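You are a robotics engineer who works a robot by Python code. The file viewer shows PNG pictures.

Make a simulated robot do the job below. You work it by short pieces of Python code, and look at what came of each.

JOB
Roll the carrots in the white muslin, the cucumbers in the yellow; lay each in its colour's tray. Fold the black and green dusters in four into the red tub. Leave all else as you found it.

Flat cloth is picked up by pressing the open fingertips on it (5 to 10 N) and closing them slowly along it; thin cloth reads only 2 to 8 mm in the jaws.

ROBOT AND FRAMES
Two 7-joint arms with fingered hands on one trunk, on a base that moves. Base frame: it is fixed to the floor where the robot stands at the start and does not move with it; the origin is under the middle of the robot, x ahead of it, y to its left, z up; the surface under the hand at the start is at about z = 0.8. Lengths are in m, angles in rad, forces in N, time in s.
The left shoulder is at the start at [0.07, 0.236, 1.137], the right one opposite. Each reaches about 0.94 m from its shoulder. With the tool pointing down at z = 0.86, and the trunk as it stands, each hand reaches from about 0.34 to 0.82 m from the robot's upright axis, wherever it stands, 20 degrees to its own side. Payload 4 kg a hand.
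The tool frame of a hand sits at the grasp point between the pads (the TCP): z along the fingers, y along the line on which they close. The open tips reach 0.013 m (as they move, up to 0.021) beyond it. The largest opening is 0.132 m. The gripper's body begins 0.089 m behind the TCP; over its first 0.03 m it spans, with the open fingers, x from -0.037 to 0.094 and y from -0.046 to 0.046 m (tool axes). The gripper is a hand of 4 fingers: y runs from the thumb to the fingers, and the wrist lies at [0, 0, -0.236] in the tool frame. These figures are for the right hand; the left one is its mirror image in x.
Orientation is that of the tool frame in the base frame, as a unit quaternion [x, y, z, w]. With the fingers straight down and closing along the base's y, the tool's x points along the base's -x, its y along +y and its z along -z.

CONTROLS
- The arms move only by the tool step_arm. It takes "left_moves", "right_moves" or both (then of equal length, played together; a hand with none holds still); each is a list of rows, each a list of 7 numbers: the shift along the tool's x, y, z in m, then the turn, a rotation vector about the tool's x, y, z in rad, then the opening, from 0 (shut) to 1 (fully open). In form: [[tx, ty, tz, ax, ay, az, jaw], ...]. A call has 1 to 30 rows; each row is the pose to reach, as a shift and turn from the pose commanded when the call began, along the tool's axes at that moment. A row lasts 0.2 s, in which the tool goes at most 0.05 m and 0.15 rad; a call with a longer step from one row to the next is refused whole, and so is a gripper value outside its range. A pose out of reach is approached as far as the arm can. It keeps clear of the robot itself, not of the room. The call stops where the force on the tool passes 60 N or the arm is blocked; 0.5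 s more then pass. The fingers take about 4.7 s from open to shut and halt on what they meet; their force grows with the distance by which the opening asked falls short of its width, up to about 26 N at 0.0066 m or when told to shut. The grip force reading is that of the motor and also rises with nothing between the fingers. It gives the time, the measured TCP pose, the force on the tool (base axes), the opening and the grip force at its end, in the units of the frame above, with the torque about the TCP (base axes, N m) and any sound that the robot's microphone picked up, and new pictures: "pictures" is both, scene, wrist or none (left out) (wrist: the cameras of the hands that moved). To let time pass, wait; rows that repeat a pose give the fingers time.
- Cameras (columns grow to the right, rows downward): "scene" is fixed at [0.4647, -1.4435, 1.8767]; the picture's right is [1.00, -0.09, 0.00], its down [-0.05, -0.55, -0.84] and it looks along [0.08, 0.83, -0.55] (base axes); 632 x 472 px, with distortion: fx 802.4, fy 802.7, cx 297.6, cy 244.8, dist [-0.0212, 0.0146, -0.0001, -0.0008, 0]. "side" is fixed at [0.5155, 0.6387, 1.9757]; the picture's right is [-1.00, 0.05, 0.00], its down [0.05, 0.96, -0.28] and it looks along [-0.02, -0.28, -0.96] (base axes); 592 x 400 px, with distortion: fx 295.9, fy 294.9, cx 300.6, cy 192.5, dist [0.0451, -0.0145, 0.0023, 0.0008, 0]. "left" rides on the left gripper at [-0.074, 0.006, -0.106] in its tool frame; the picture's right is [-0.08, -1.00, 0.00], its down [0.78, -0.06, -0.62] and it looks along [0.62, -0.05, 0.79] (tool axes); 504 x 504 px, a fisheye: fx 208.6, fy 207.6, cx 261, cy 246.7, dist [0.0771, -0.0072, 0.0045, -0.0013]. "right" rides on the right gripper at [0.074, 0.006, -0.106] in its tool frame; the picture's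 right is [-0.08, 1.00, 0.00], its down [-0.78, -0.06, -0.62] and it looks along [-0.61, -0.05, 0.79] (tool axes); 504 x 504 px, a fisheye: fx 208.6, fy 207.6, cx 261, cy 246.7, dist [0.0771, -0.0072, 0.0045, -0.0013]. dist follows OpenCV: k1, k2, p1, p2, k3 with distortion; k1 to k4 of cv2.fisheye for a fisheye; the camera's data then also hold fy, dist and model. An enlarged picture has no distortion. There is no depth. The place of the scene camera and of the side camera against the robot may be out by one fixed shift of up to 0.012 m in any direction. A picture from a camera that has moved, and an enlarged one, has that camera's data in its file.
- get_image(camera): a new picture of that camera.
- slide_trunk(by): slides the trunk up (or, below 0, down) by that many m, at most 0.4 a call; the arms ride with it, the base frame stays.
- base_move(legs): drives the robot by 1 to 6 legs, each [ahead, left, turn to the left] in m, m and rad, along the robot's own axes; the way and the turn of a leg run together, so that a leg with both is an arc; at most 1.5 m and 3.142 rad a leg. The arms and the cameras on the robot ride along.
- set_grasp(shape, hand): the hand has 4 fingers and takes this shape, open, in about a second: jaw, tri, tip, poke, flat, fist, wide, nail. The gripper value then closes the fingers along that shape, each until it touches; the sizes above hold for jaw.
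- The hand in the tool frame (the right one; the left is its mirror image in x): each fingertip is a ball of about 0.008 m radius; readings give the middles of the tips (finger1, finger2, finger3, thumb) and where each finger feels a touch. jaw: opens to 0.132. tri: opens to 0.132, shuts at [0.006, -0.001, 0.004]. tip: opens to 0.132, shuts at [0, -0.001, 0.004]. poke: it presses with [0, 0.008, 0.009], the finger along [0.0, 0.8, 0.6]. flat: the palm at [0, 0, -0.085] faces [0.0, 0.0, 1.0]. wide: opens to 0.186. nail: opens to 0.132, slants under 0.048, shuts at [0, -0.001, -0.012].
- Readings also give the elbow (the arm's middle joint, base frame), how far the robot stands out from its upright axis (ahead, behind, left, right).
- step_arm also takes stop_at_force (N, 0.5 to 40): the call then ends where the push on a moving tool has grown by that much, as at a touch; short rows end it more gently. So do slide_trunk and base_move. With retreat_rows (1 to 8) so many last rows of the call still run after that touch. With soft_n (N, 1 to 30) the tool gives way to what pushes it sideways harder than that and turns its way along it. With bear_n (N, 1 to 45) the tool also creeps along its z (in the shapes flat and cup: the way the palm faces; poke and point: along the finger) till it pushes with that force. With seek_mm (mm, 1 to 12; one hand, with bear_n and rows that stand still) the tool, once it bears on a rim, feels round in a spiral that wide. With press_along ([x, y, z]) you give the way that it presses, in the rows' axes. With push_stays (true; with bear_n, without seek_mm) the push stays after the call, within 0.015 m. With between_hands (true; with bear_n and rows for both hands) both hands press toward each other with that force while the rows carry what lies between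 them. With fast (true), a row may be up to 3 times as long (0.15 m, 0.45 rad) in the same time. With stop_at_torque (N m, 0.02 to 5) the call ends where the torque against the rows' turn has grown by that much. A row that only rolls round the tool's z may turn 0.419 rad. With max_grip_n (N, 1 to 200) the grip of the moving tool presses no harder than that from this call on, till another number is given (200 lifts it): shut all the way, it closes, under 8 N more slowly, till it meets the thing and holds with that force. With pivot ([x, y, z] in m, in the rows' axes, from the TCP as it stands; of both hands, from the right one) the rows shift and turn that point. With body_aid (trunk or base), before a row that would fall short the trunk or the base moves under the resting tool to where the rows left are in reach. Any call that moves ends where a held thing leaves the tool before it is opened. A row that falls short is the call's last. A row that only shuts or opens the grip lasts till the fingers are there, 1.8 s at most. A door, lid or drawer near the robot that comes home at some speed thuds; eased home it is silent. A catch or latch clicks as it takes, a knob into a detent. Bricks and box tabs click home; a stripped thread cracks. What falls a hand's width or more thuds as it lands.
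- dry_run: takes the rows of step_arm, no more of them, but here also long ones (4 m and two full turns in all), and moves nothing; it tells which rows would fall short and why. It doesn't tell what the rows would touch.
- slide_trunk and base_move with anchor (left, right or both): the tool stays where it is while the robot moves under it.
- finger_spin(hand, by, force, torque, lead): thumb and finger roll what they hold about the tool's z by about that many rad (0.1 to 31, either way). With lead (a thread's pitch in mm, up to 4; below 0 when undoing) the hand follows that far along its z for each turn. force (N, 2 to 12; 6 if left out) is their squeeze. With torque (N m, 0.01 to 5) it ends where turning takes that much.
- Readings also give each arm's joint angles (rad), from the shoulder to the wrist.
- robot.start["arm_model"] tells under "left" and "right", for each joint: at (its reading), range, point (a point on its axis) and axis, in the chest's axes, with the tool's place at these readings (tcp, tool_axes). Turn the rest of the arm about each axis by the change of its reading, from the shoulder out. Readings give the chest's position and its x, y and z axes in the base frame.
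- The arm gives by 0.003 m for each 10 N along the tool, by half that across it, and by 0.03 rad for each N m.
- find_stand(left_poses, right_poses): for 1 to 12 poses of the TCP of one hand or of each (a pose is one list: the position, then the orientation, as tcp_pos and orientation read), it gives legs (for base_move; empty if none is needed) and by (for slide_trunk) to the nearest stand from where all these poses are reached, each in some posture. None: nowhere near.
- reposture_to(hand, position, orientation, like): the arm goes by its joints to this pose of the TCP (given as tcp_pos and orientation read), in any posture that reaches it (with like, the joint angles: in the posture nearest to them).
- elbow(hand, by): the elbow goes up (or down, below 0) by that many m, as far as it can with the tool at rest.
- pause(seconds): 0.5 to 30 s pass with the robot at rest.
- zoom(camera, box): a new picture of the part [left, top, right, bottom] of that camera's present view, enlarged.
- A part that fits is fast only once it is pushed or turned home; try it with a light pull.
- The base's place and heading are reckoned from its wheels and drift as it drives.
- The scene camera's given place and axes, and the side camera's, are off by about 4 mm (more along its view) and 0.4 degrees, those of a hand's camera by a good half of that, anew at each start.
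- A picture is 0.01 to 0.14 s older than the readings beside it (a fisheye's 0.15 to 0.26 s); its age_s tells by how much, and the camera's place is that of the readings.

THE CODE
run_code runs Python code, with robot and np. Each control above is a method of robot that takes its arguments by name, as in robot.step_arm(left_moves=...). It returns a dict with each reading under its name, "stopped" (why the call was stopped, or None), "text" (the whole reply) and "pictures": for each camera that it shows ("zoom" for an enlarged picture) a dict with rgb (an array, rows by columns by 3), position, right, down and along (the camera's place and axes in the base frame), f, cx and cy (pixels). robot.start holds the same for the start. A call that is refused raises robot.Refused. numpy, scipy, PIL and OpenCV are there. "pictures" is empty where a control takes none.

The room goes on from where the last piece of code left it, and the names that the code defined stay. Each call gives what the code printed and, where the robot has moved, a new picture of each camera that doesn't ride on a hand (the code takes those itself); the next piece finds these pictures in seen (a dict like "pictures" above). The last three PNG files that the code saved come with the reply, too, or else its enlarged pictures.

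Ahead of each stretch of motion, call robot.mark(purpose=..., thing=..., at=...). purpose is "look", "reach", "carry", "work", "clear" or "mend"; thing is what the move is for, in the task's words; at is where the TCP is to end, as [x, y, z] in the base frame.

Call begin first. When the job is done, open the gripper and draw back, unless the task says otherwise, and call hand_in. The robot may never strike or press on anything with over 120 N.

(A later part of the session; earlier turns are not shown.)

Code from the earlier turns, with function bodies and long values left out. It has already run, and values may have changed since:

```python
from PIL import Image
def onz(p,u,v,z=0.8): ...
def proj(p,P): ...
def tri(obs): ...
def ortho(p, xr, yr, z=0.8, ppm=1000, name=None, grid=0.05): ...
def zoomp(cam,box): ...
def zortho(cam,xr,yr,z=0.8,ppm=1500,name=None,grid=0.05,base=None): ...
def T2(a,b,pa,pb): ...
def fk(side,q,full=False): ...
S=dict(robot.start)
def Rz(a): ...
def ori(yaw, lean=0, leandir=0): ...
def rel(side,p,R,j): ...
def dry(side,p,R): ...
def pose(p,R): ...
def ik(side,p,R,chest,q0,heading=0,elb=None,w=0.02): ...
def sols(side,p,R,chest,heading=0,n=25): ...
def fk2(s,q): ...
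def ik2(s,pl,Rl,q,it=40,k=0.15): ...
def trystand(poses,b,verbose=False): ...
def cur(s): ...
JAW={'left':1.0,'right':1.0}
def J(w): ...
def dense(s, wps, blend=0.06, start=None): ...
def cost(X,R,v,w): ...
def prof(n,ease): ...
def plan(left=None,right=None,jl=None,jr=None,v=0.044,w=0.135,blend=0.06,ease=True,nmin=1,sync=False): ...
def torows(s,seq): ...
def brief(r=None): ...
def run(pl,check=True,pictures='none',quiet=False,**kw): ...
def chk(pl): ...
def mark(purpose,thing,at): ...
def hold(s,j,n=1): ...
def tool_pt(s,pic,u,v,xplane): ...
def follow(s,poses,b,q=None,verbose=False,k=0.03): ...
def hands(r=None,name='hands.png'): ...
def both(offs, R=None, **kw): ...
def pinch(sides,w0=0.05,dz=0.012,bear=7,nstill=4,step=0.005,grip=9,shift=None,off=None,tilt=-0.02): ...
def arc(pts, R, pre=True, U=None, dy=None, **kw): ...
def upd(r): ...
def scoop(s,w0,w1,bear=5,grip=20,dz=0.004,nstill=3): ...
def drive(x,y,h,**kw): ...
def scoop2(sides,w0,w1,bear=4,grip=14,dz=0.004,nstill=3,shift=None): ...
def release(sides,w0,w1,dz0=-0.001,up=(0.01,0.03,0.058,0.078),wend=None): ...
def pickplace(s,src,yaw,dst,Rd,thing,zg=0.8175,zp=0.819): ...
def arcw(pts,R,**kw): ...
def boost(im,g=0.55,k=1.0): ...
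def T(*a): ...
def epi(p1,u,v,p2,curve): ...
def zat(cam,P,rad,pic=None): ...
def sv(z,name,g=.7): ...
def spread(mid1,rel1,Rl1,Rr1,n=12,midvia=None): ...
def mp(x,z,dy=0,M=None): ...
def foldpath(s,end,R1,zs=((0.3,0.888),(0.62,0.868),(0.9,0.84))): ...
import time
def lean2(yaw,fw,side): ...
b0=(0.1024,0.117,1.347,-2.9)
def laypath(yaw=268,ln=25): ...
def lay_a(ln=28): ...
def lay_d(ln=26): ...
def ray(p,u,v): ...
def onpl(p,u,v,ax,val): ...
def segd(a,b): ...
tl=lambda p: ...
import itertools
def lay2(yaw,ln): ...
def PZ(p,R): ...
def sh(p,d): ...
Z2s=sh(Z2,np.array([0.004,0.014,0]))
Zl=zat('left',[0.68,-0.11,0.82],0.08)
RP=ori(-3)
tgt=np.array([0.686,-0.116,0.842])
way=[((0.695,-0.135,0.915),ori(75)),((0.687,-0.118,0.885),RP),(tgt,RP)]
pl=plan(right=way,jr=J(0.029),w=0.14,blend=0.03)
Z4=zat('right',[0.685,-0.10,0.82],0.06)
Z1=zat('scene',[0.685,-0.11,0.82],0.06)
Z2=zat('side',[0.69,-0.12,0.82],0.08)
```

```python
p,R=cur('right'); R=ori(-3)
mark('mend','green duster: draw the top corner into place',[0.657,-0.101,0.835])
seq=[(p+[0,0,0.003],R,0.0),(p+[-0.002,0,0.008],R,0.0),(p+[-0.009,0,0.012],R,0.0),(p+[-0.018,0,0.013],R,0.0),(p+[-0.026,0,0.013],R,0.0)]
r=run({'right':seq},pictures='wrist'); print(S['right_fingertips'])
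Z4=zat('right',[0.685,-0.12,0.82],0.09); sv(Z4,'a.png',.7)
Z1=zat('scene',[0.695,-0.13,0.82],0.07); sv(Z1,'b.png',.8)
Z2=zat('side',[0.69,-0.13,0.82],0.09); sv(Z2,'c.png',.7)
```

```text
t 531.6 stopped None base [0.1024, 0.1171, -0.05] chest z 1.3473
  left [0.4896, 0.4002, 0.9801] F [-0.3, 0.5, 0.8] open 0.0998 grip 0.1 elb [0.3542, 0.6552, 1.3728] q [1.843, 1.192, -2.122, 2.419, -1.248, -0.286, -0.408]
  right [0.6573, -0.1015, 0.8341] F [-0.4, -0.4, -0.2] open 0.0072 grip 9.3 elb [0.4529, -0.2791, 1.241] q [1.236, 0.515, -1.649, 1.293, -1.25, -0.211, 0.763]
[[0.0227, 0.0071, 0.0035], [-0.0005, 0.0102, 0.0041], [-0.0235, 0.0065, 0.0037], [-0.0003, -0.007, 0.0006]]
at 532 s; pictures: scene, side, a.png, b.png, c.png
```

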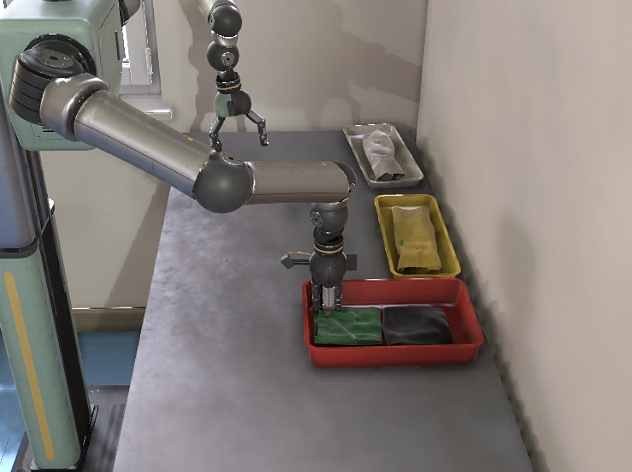

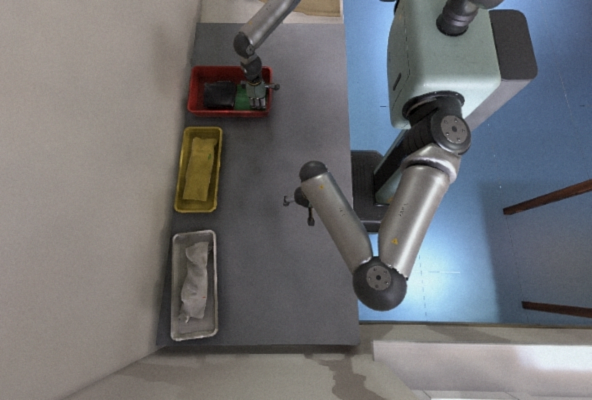

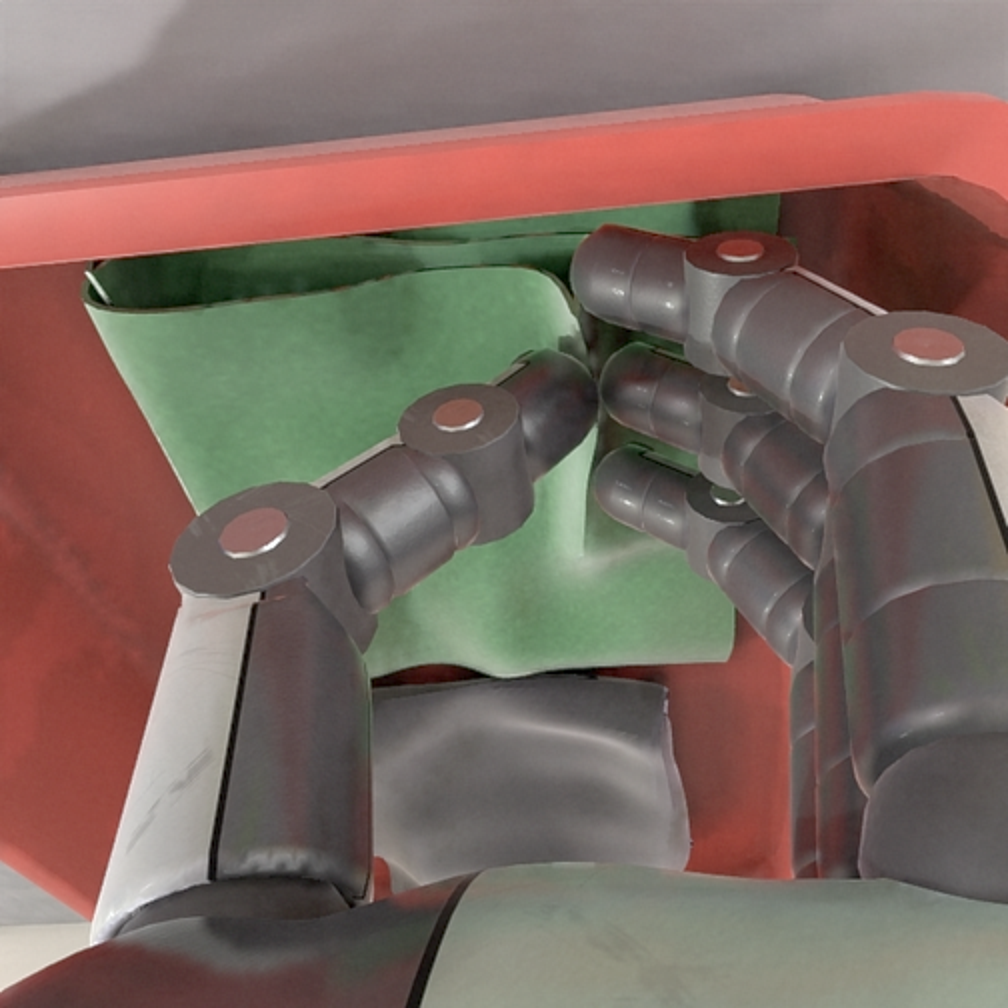

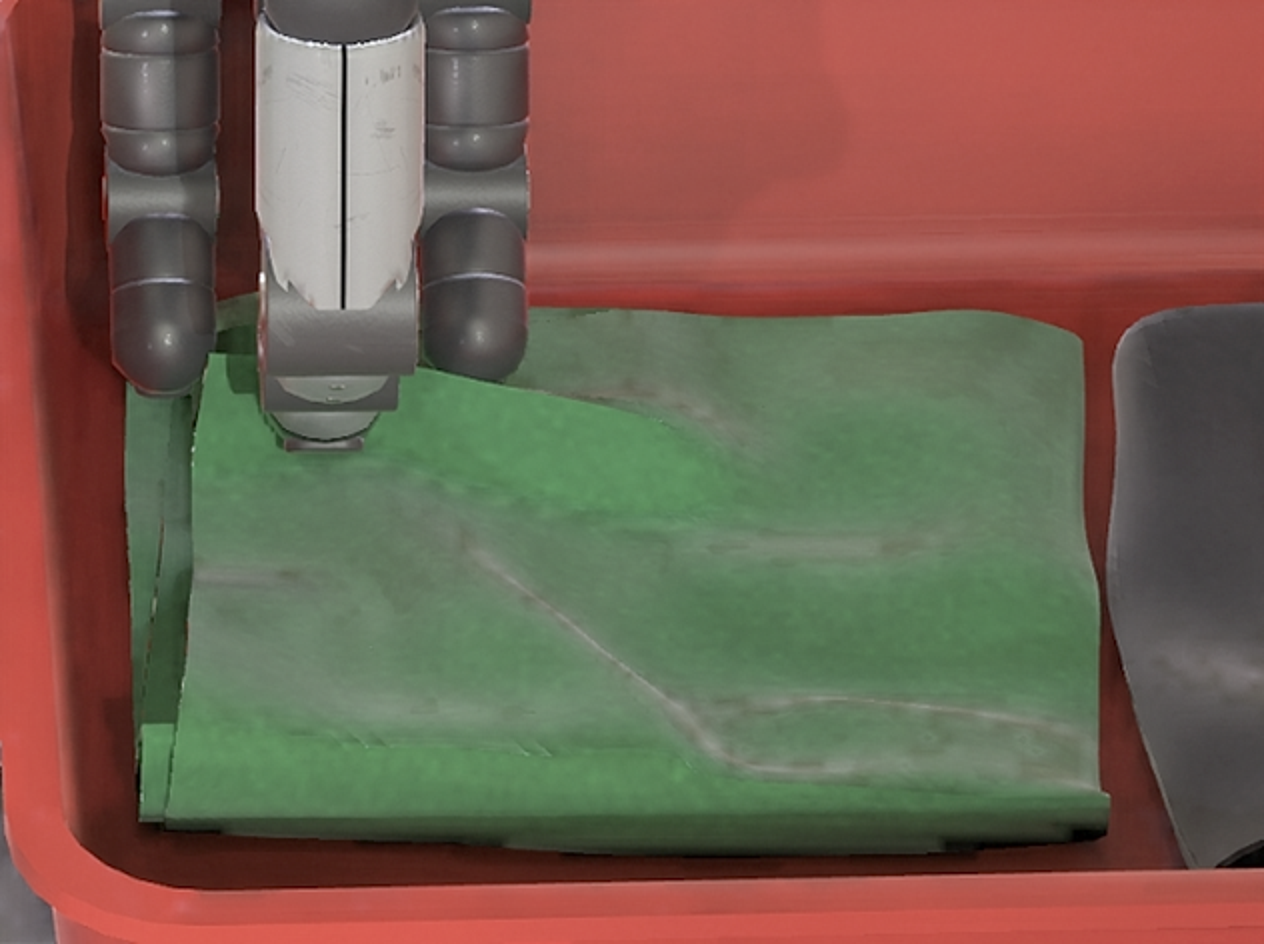

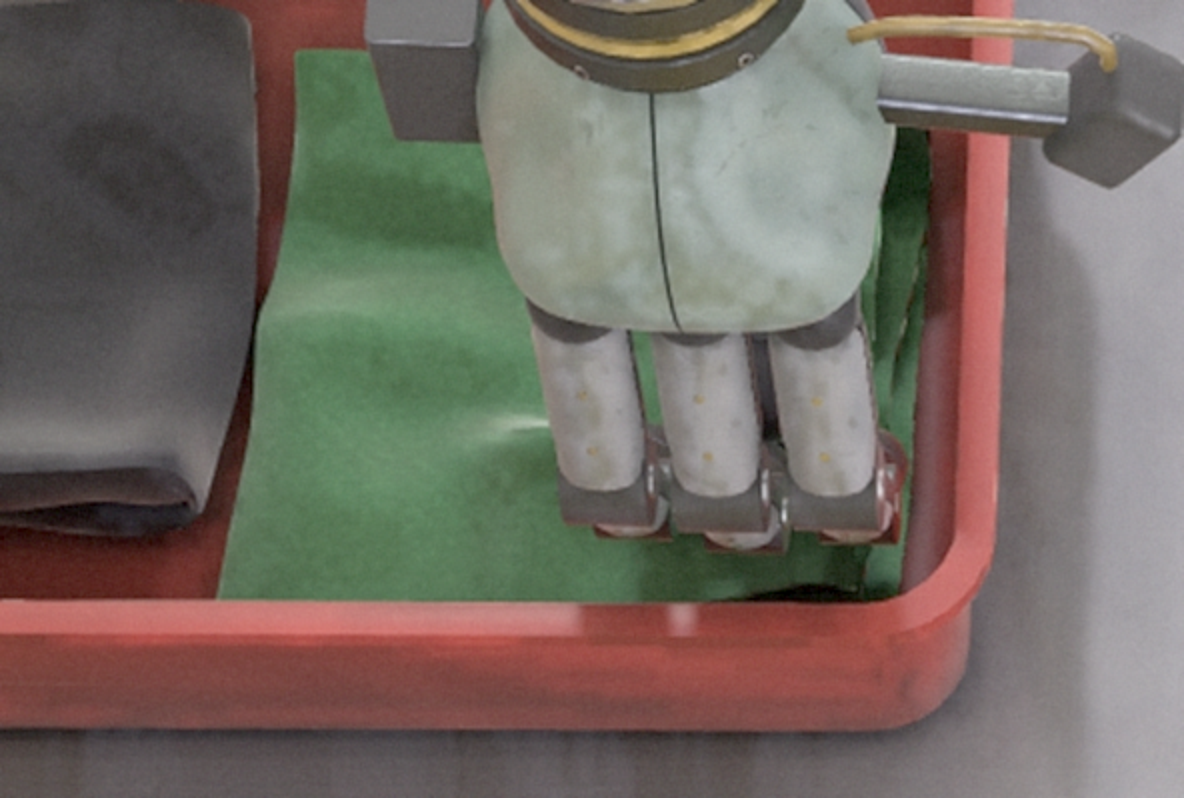

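```python
p,R=cur('right'); R=ori(-3)
mark('clear','green duster',[0.655,-0.125,0.925])
seq=[(p+[-0.003,0.0,0],R,0.0)]
for w,dy,dz in[(0.012,-0.001,0.0),(0.017,-0.002,0.003),(0.022,-0.003,0.012),(0.027,-0.005,0.032),(0.032,-0.012,0.062),(0.037,-0.024,0.092)]:
    seq.append((p+[-0.003,dy,dz],R,J(w)))
r=run({'right':seq},pictures='wrist')
time.sleep(0.8)
Z4=zat('right',[0.695,-0.13,0.81],0.11); sv(Z4,'a.png',.7)
Z1=zat('scene',[0.695,-0.13,0.82],0.07); sv(Z1,'b.png',.8)
Z2=zat('side',[0.69,-0.14,0.82],0.10); sv(Z2,'c.png',.7)
```

```text
t 533.6 stopped None base [0.1024, 0.1171, -0.05] chest z 1.3512
  left [0.4894, 0.3997, 0.9802] F [-0.4, 0.8, 0.6] open 0.0998 grip 0.0 elb [0.3551, 0.655, 1.375] q [1.833, 1.19, -2.126, 2.412, -1.237, -0.297, -0.414]
  right [0.6538, -0.1256, 0.9261] F [-0.3, -0.1, -0.1] open 0.0352 grip 0.1 elb [0.4531, -0.31, 1.3252] q [1.511, 0.613, -1.831, 1.51, -1.271, -0.031, 0.892]
at 534 s; pictures: scene, side, a.png, b.png, c.png
```

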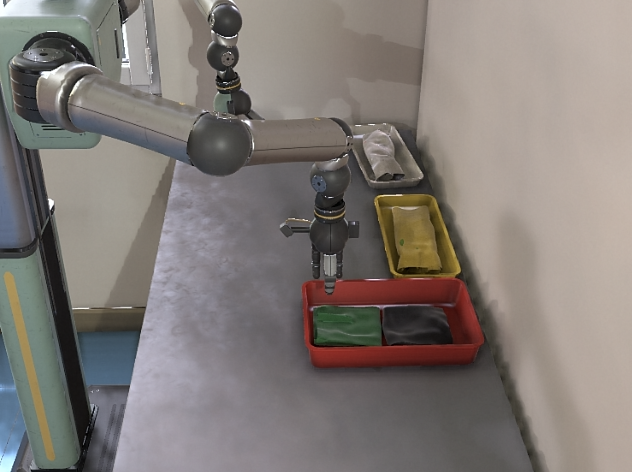

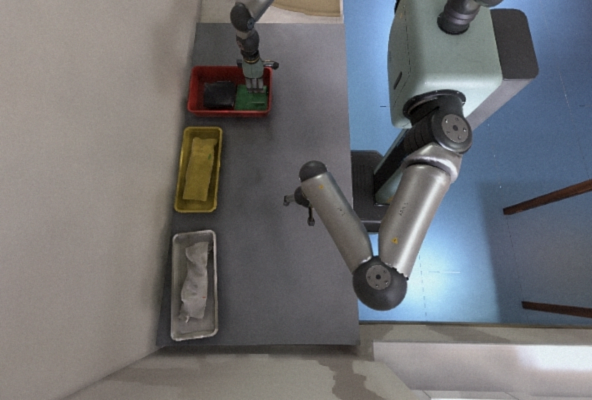

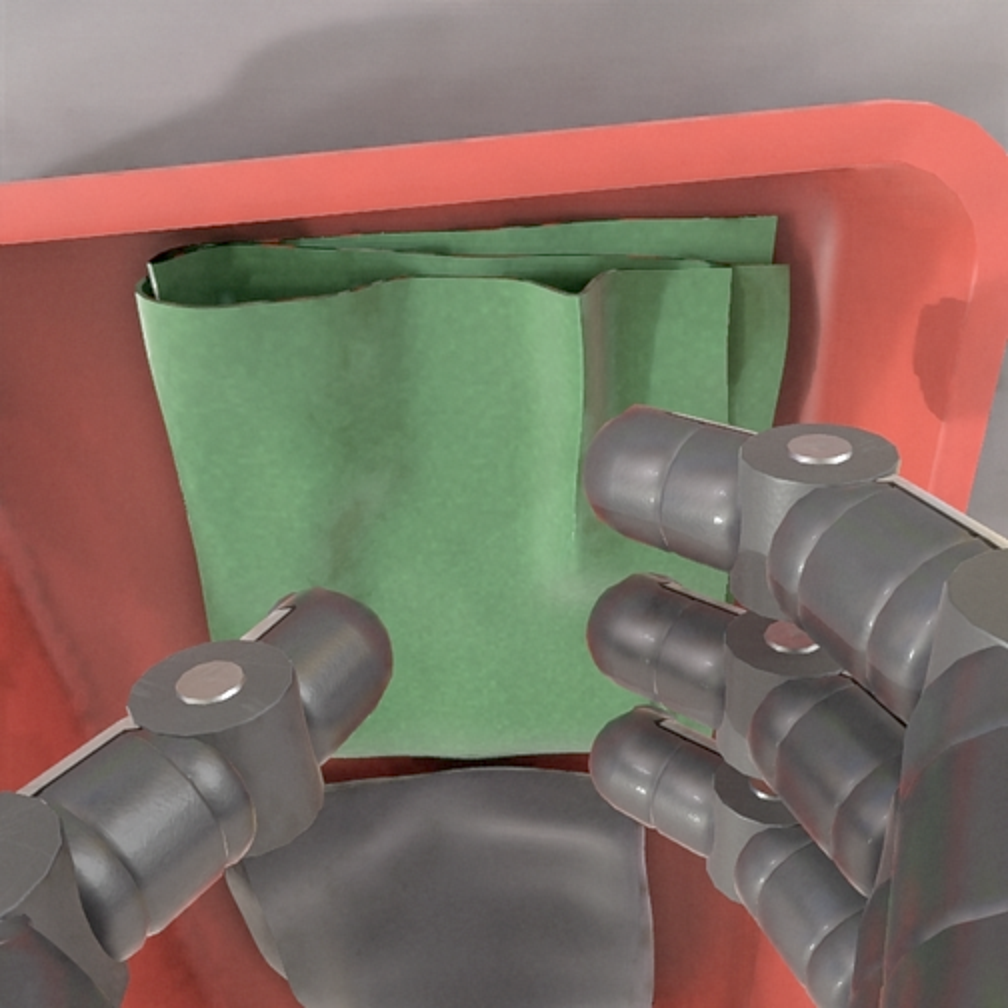

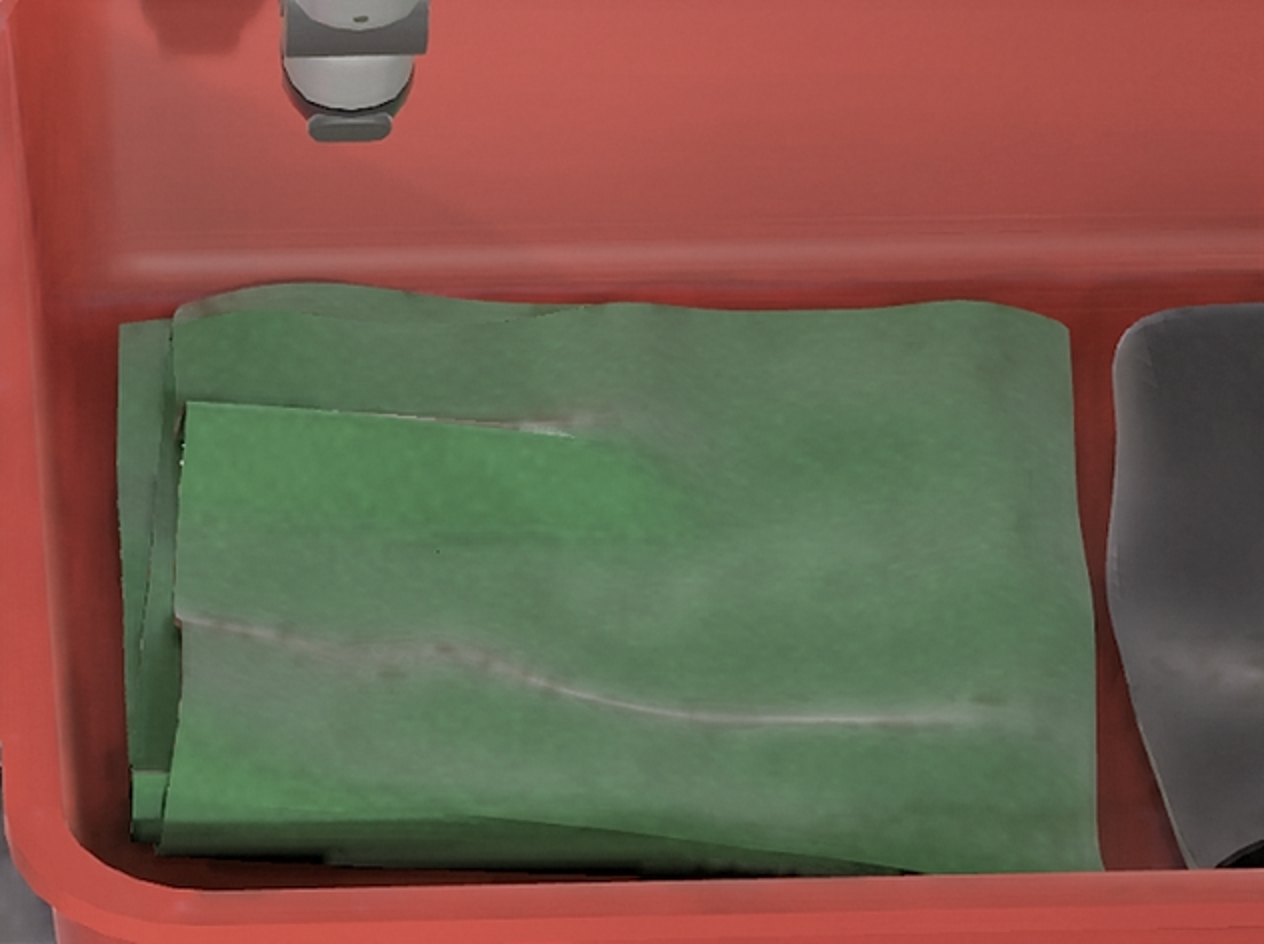

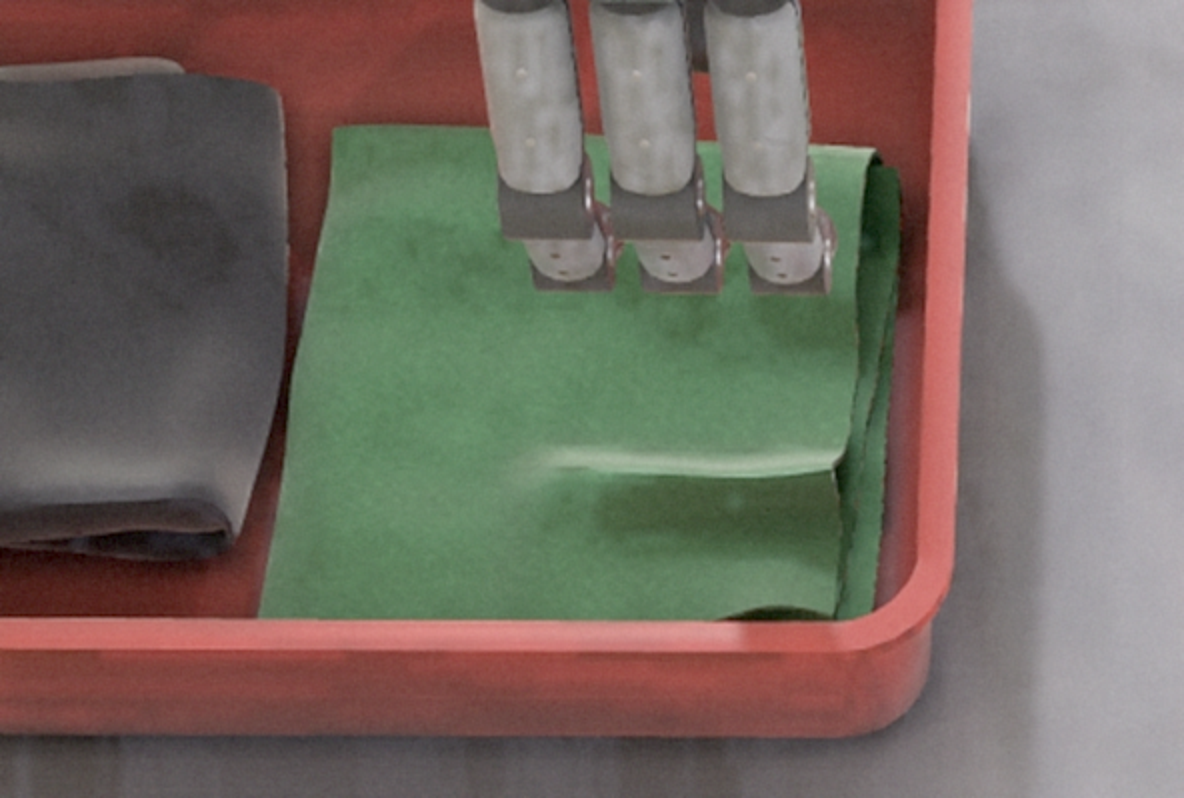

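```python
mark('clear','hands clear of the table',[0.52,-0.27,1.0])
jr0=JAW['right']
pl=plan(right=[((0.61,-0.17,0.97),ori(12)),((0.52,-0.27,1.0),ori(45,8,-3))],jr=lambda f:jr0+(J(0.115)-jr0)*f,nmin=13,blend=0.06)
r=run(pl)
Zs=zat('side',[0.80,0.25,0.82],0.62); Image.fromarray(boost(Zs['rgb'],.8)).resize((1184,800),Image.BICUBIC).save('a.png')
Zt=zat('side',[0.77,-0.15,0.82],0.15); sv(Zt,'b.png',.7)
Zc=zat('scene',[0.84,0.25,0.83],0.30); sv(Zc,'c.png',.8)
```

```text
t 536.6 stopped None base [0.1024, 0.1171, -0.05] chest z 1.3473
  left [0.4895, 0.3993, 0.9804] F [-0.4, 0.6, 0.7] open 0.0998 grip 0.1 elb [0.3548, 0.6552, 1.3728] q [1.843, 1.19, -2.121, 2.416, -1.246, -0.284, -0.408]
  right [0.5203, -0.2698, 1.0007] F [0.0, -0.2, -0.1] open 0.0895 grip 0.0 elb [0.2688, -0.451, 1.3709] q [1.869, 1.283, -2.042, 2.157, -1.279, -0.138, 0.01]
at 537 s; pictures: scene, side, a.png, b.png, c.png
```

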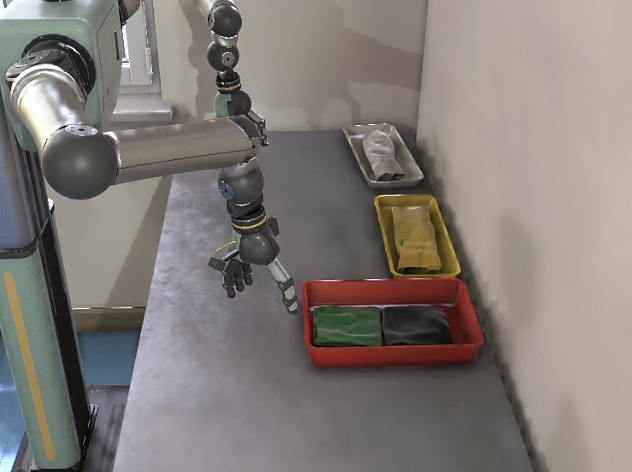

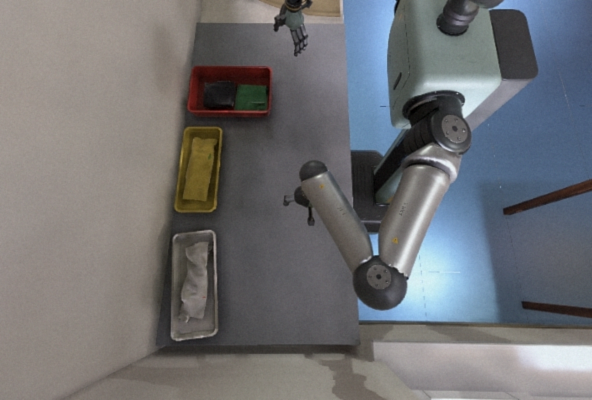

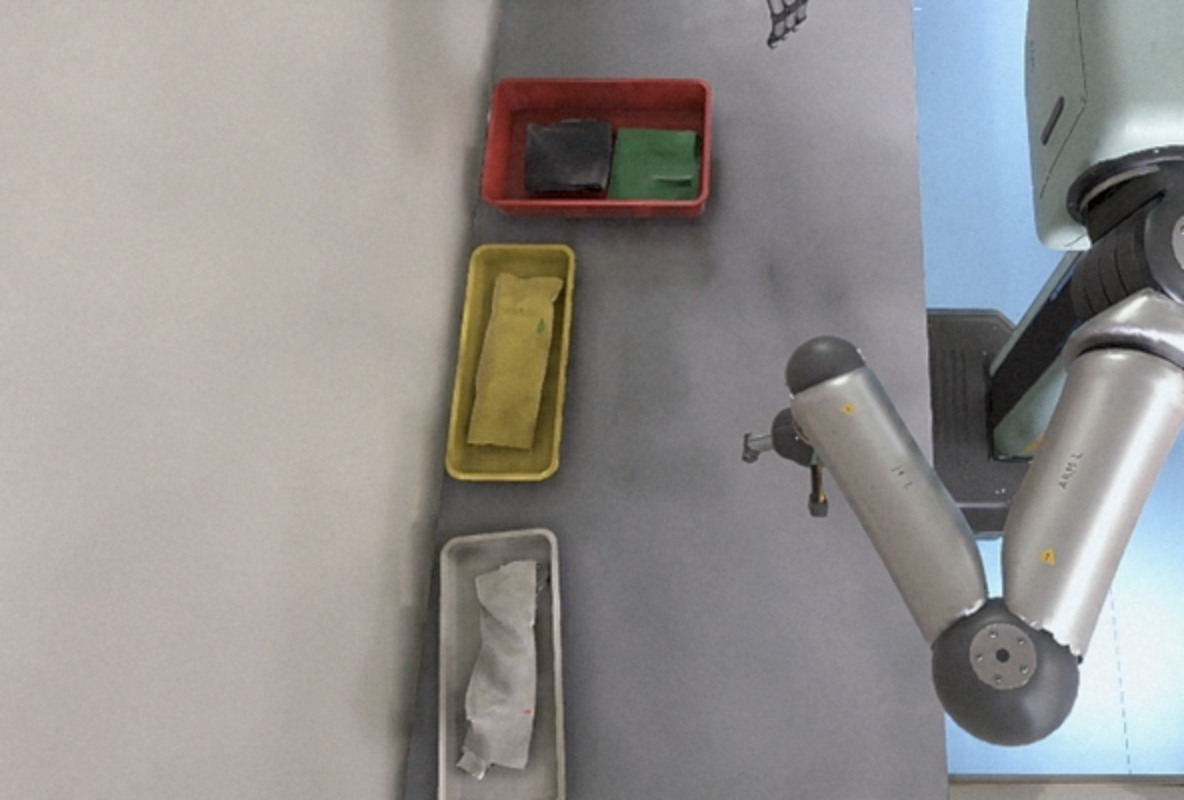

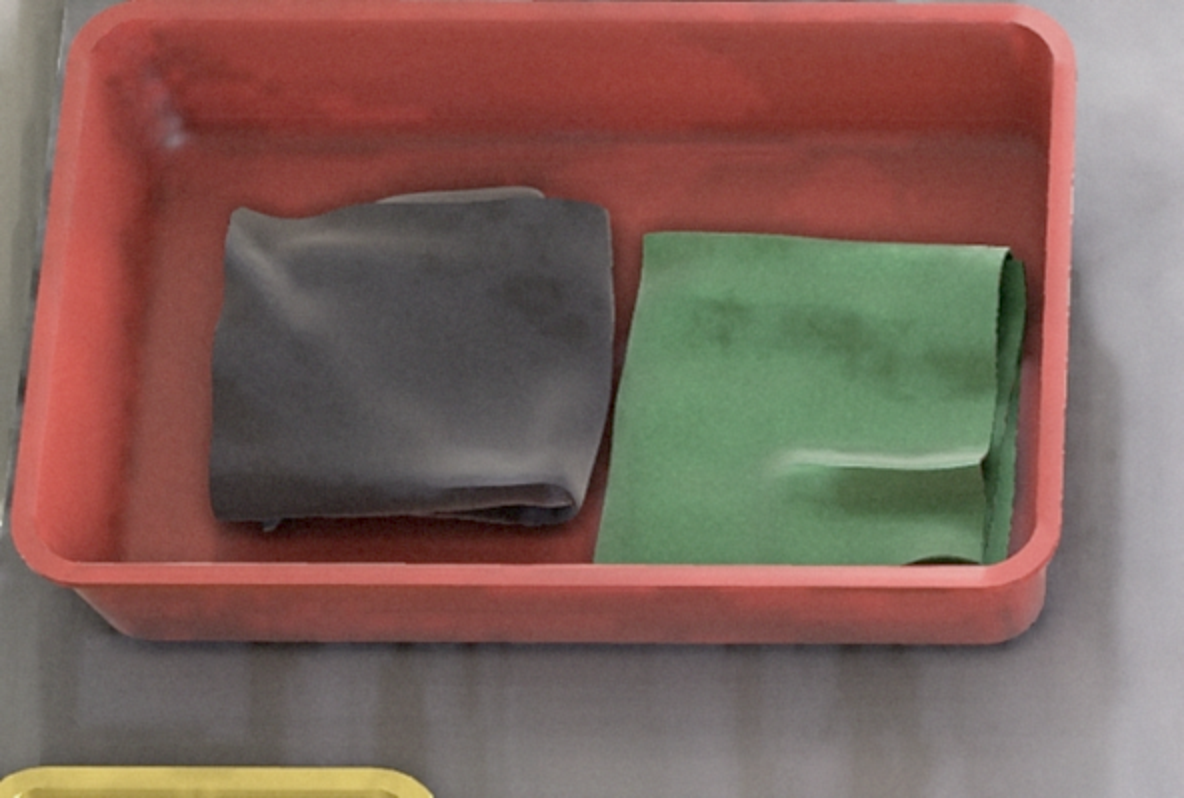

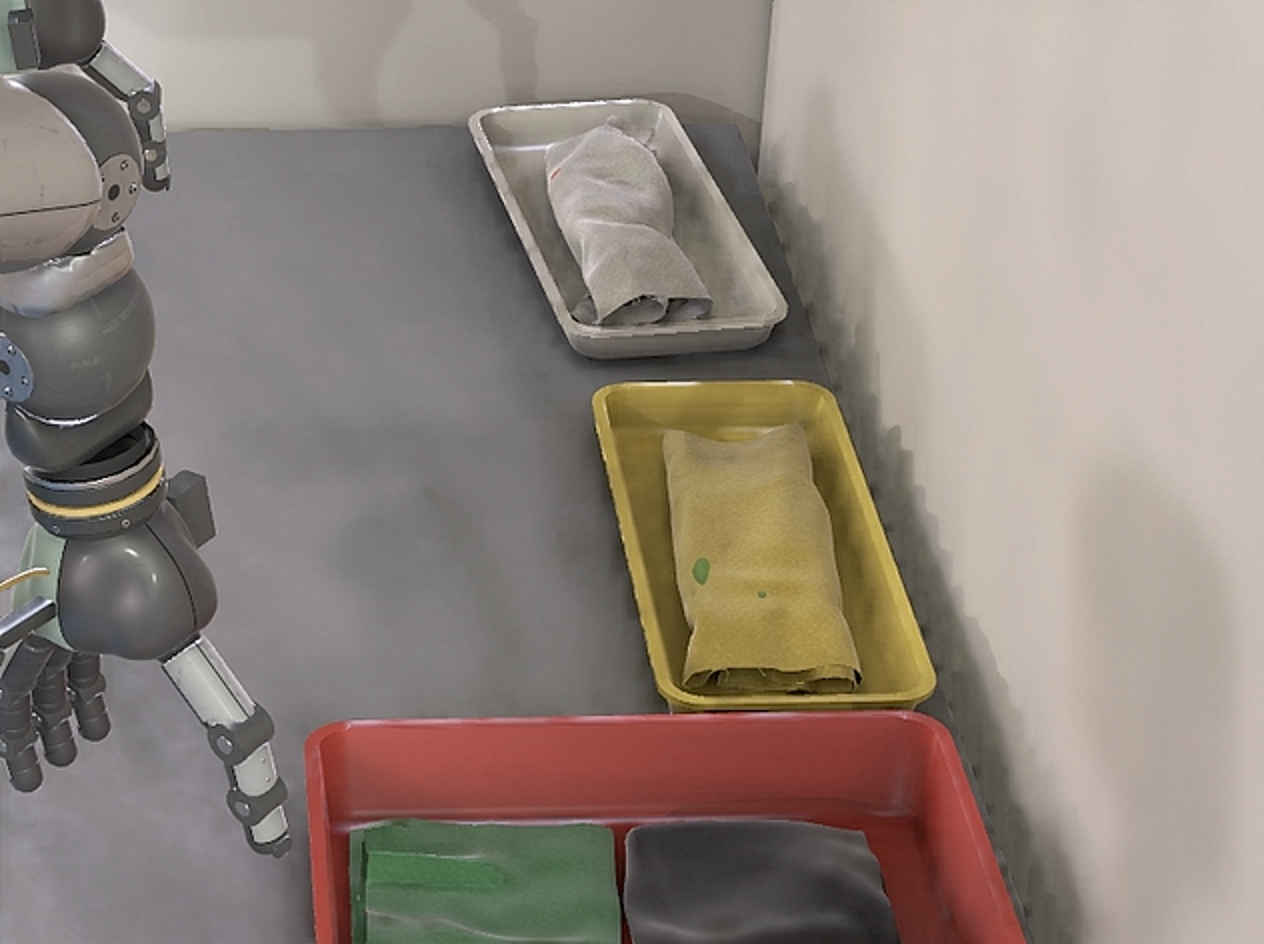

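```python
n={c:robot.get_image(camera=c)['pictures'][c]['rgb'] for c in('scene','side')}
for c,nm in(('scene','a.png'),('side','b.png')):
    im=np.hstack([robot.start['pictures'][c]['rgb'],n[c]])
    Image.fromarray(im).resize((int(im.shape[1]*1.4),int(im.shape[0]*1.4)),Image.BICUBIC).save(nm)
```

```text
at 537 s; pictures: a.png, b.png
```

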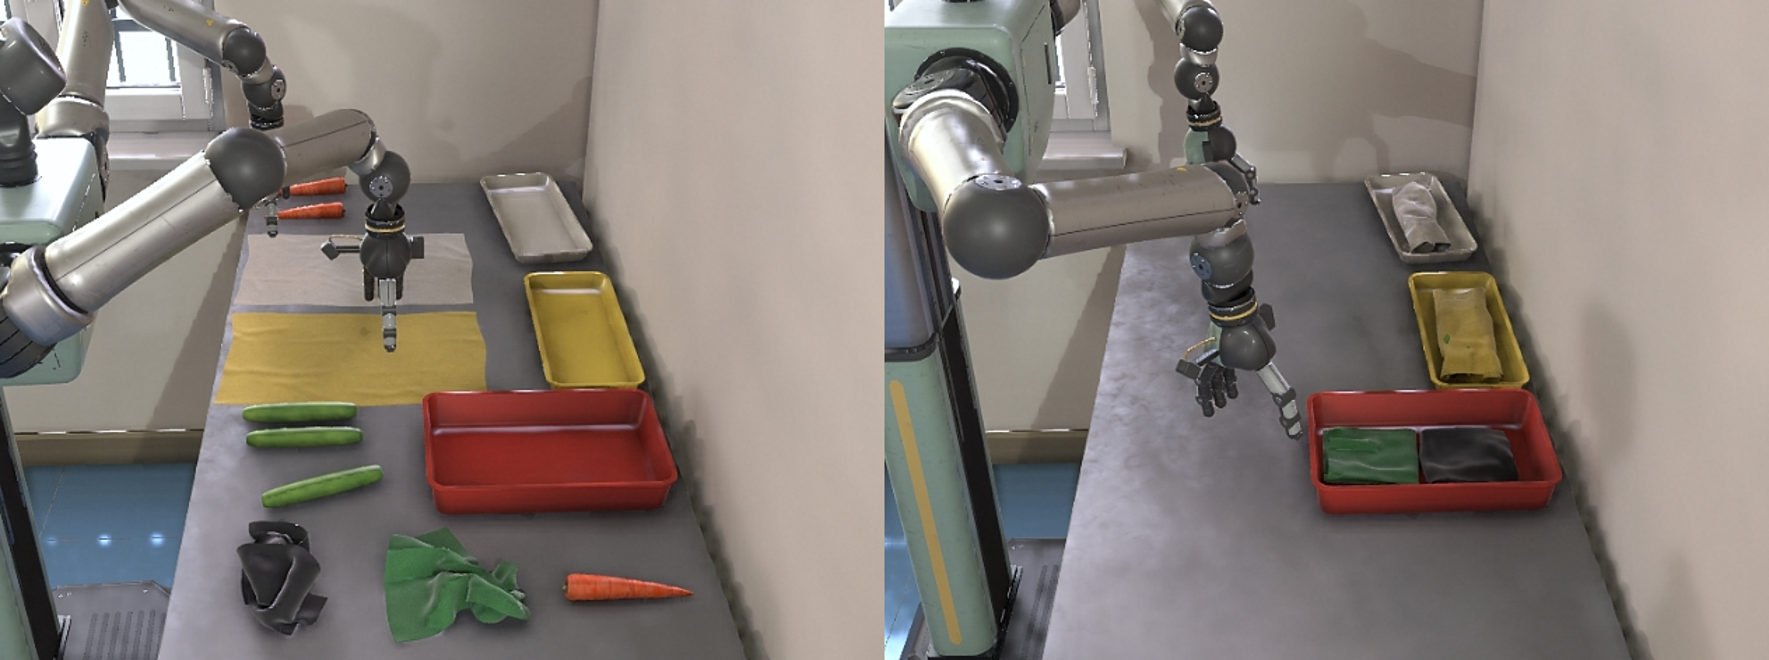

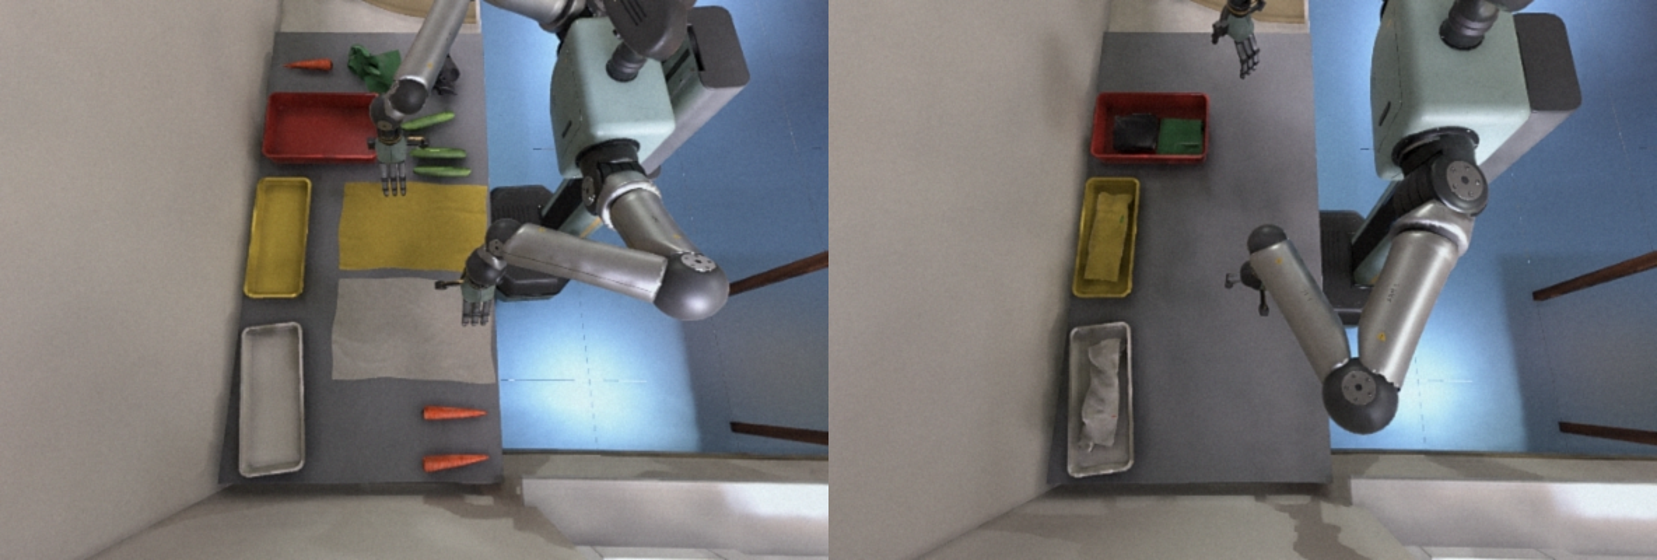

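Request:
hand_in()

```text
Handed in.
```

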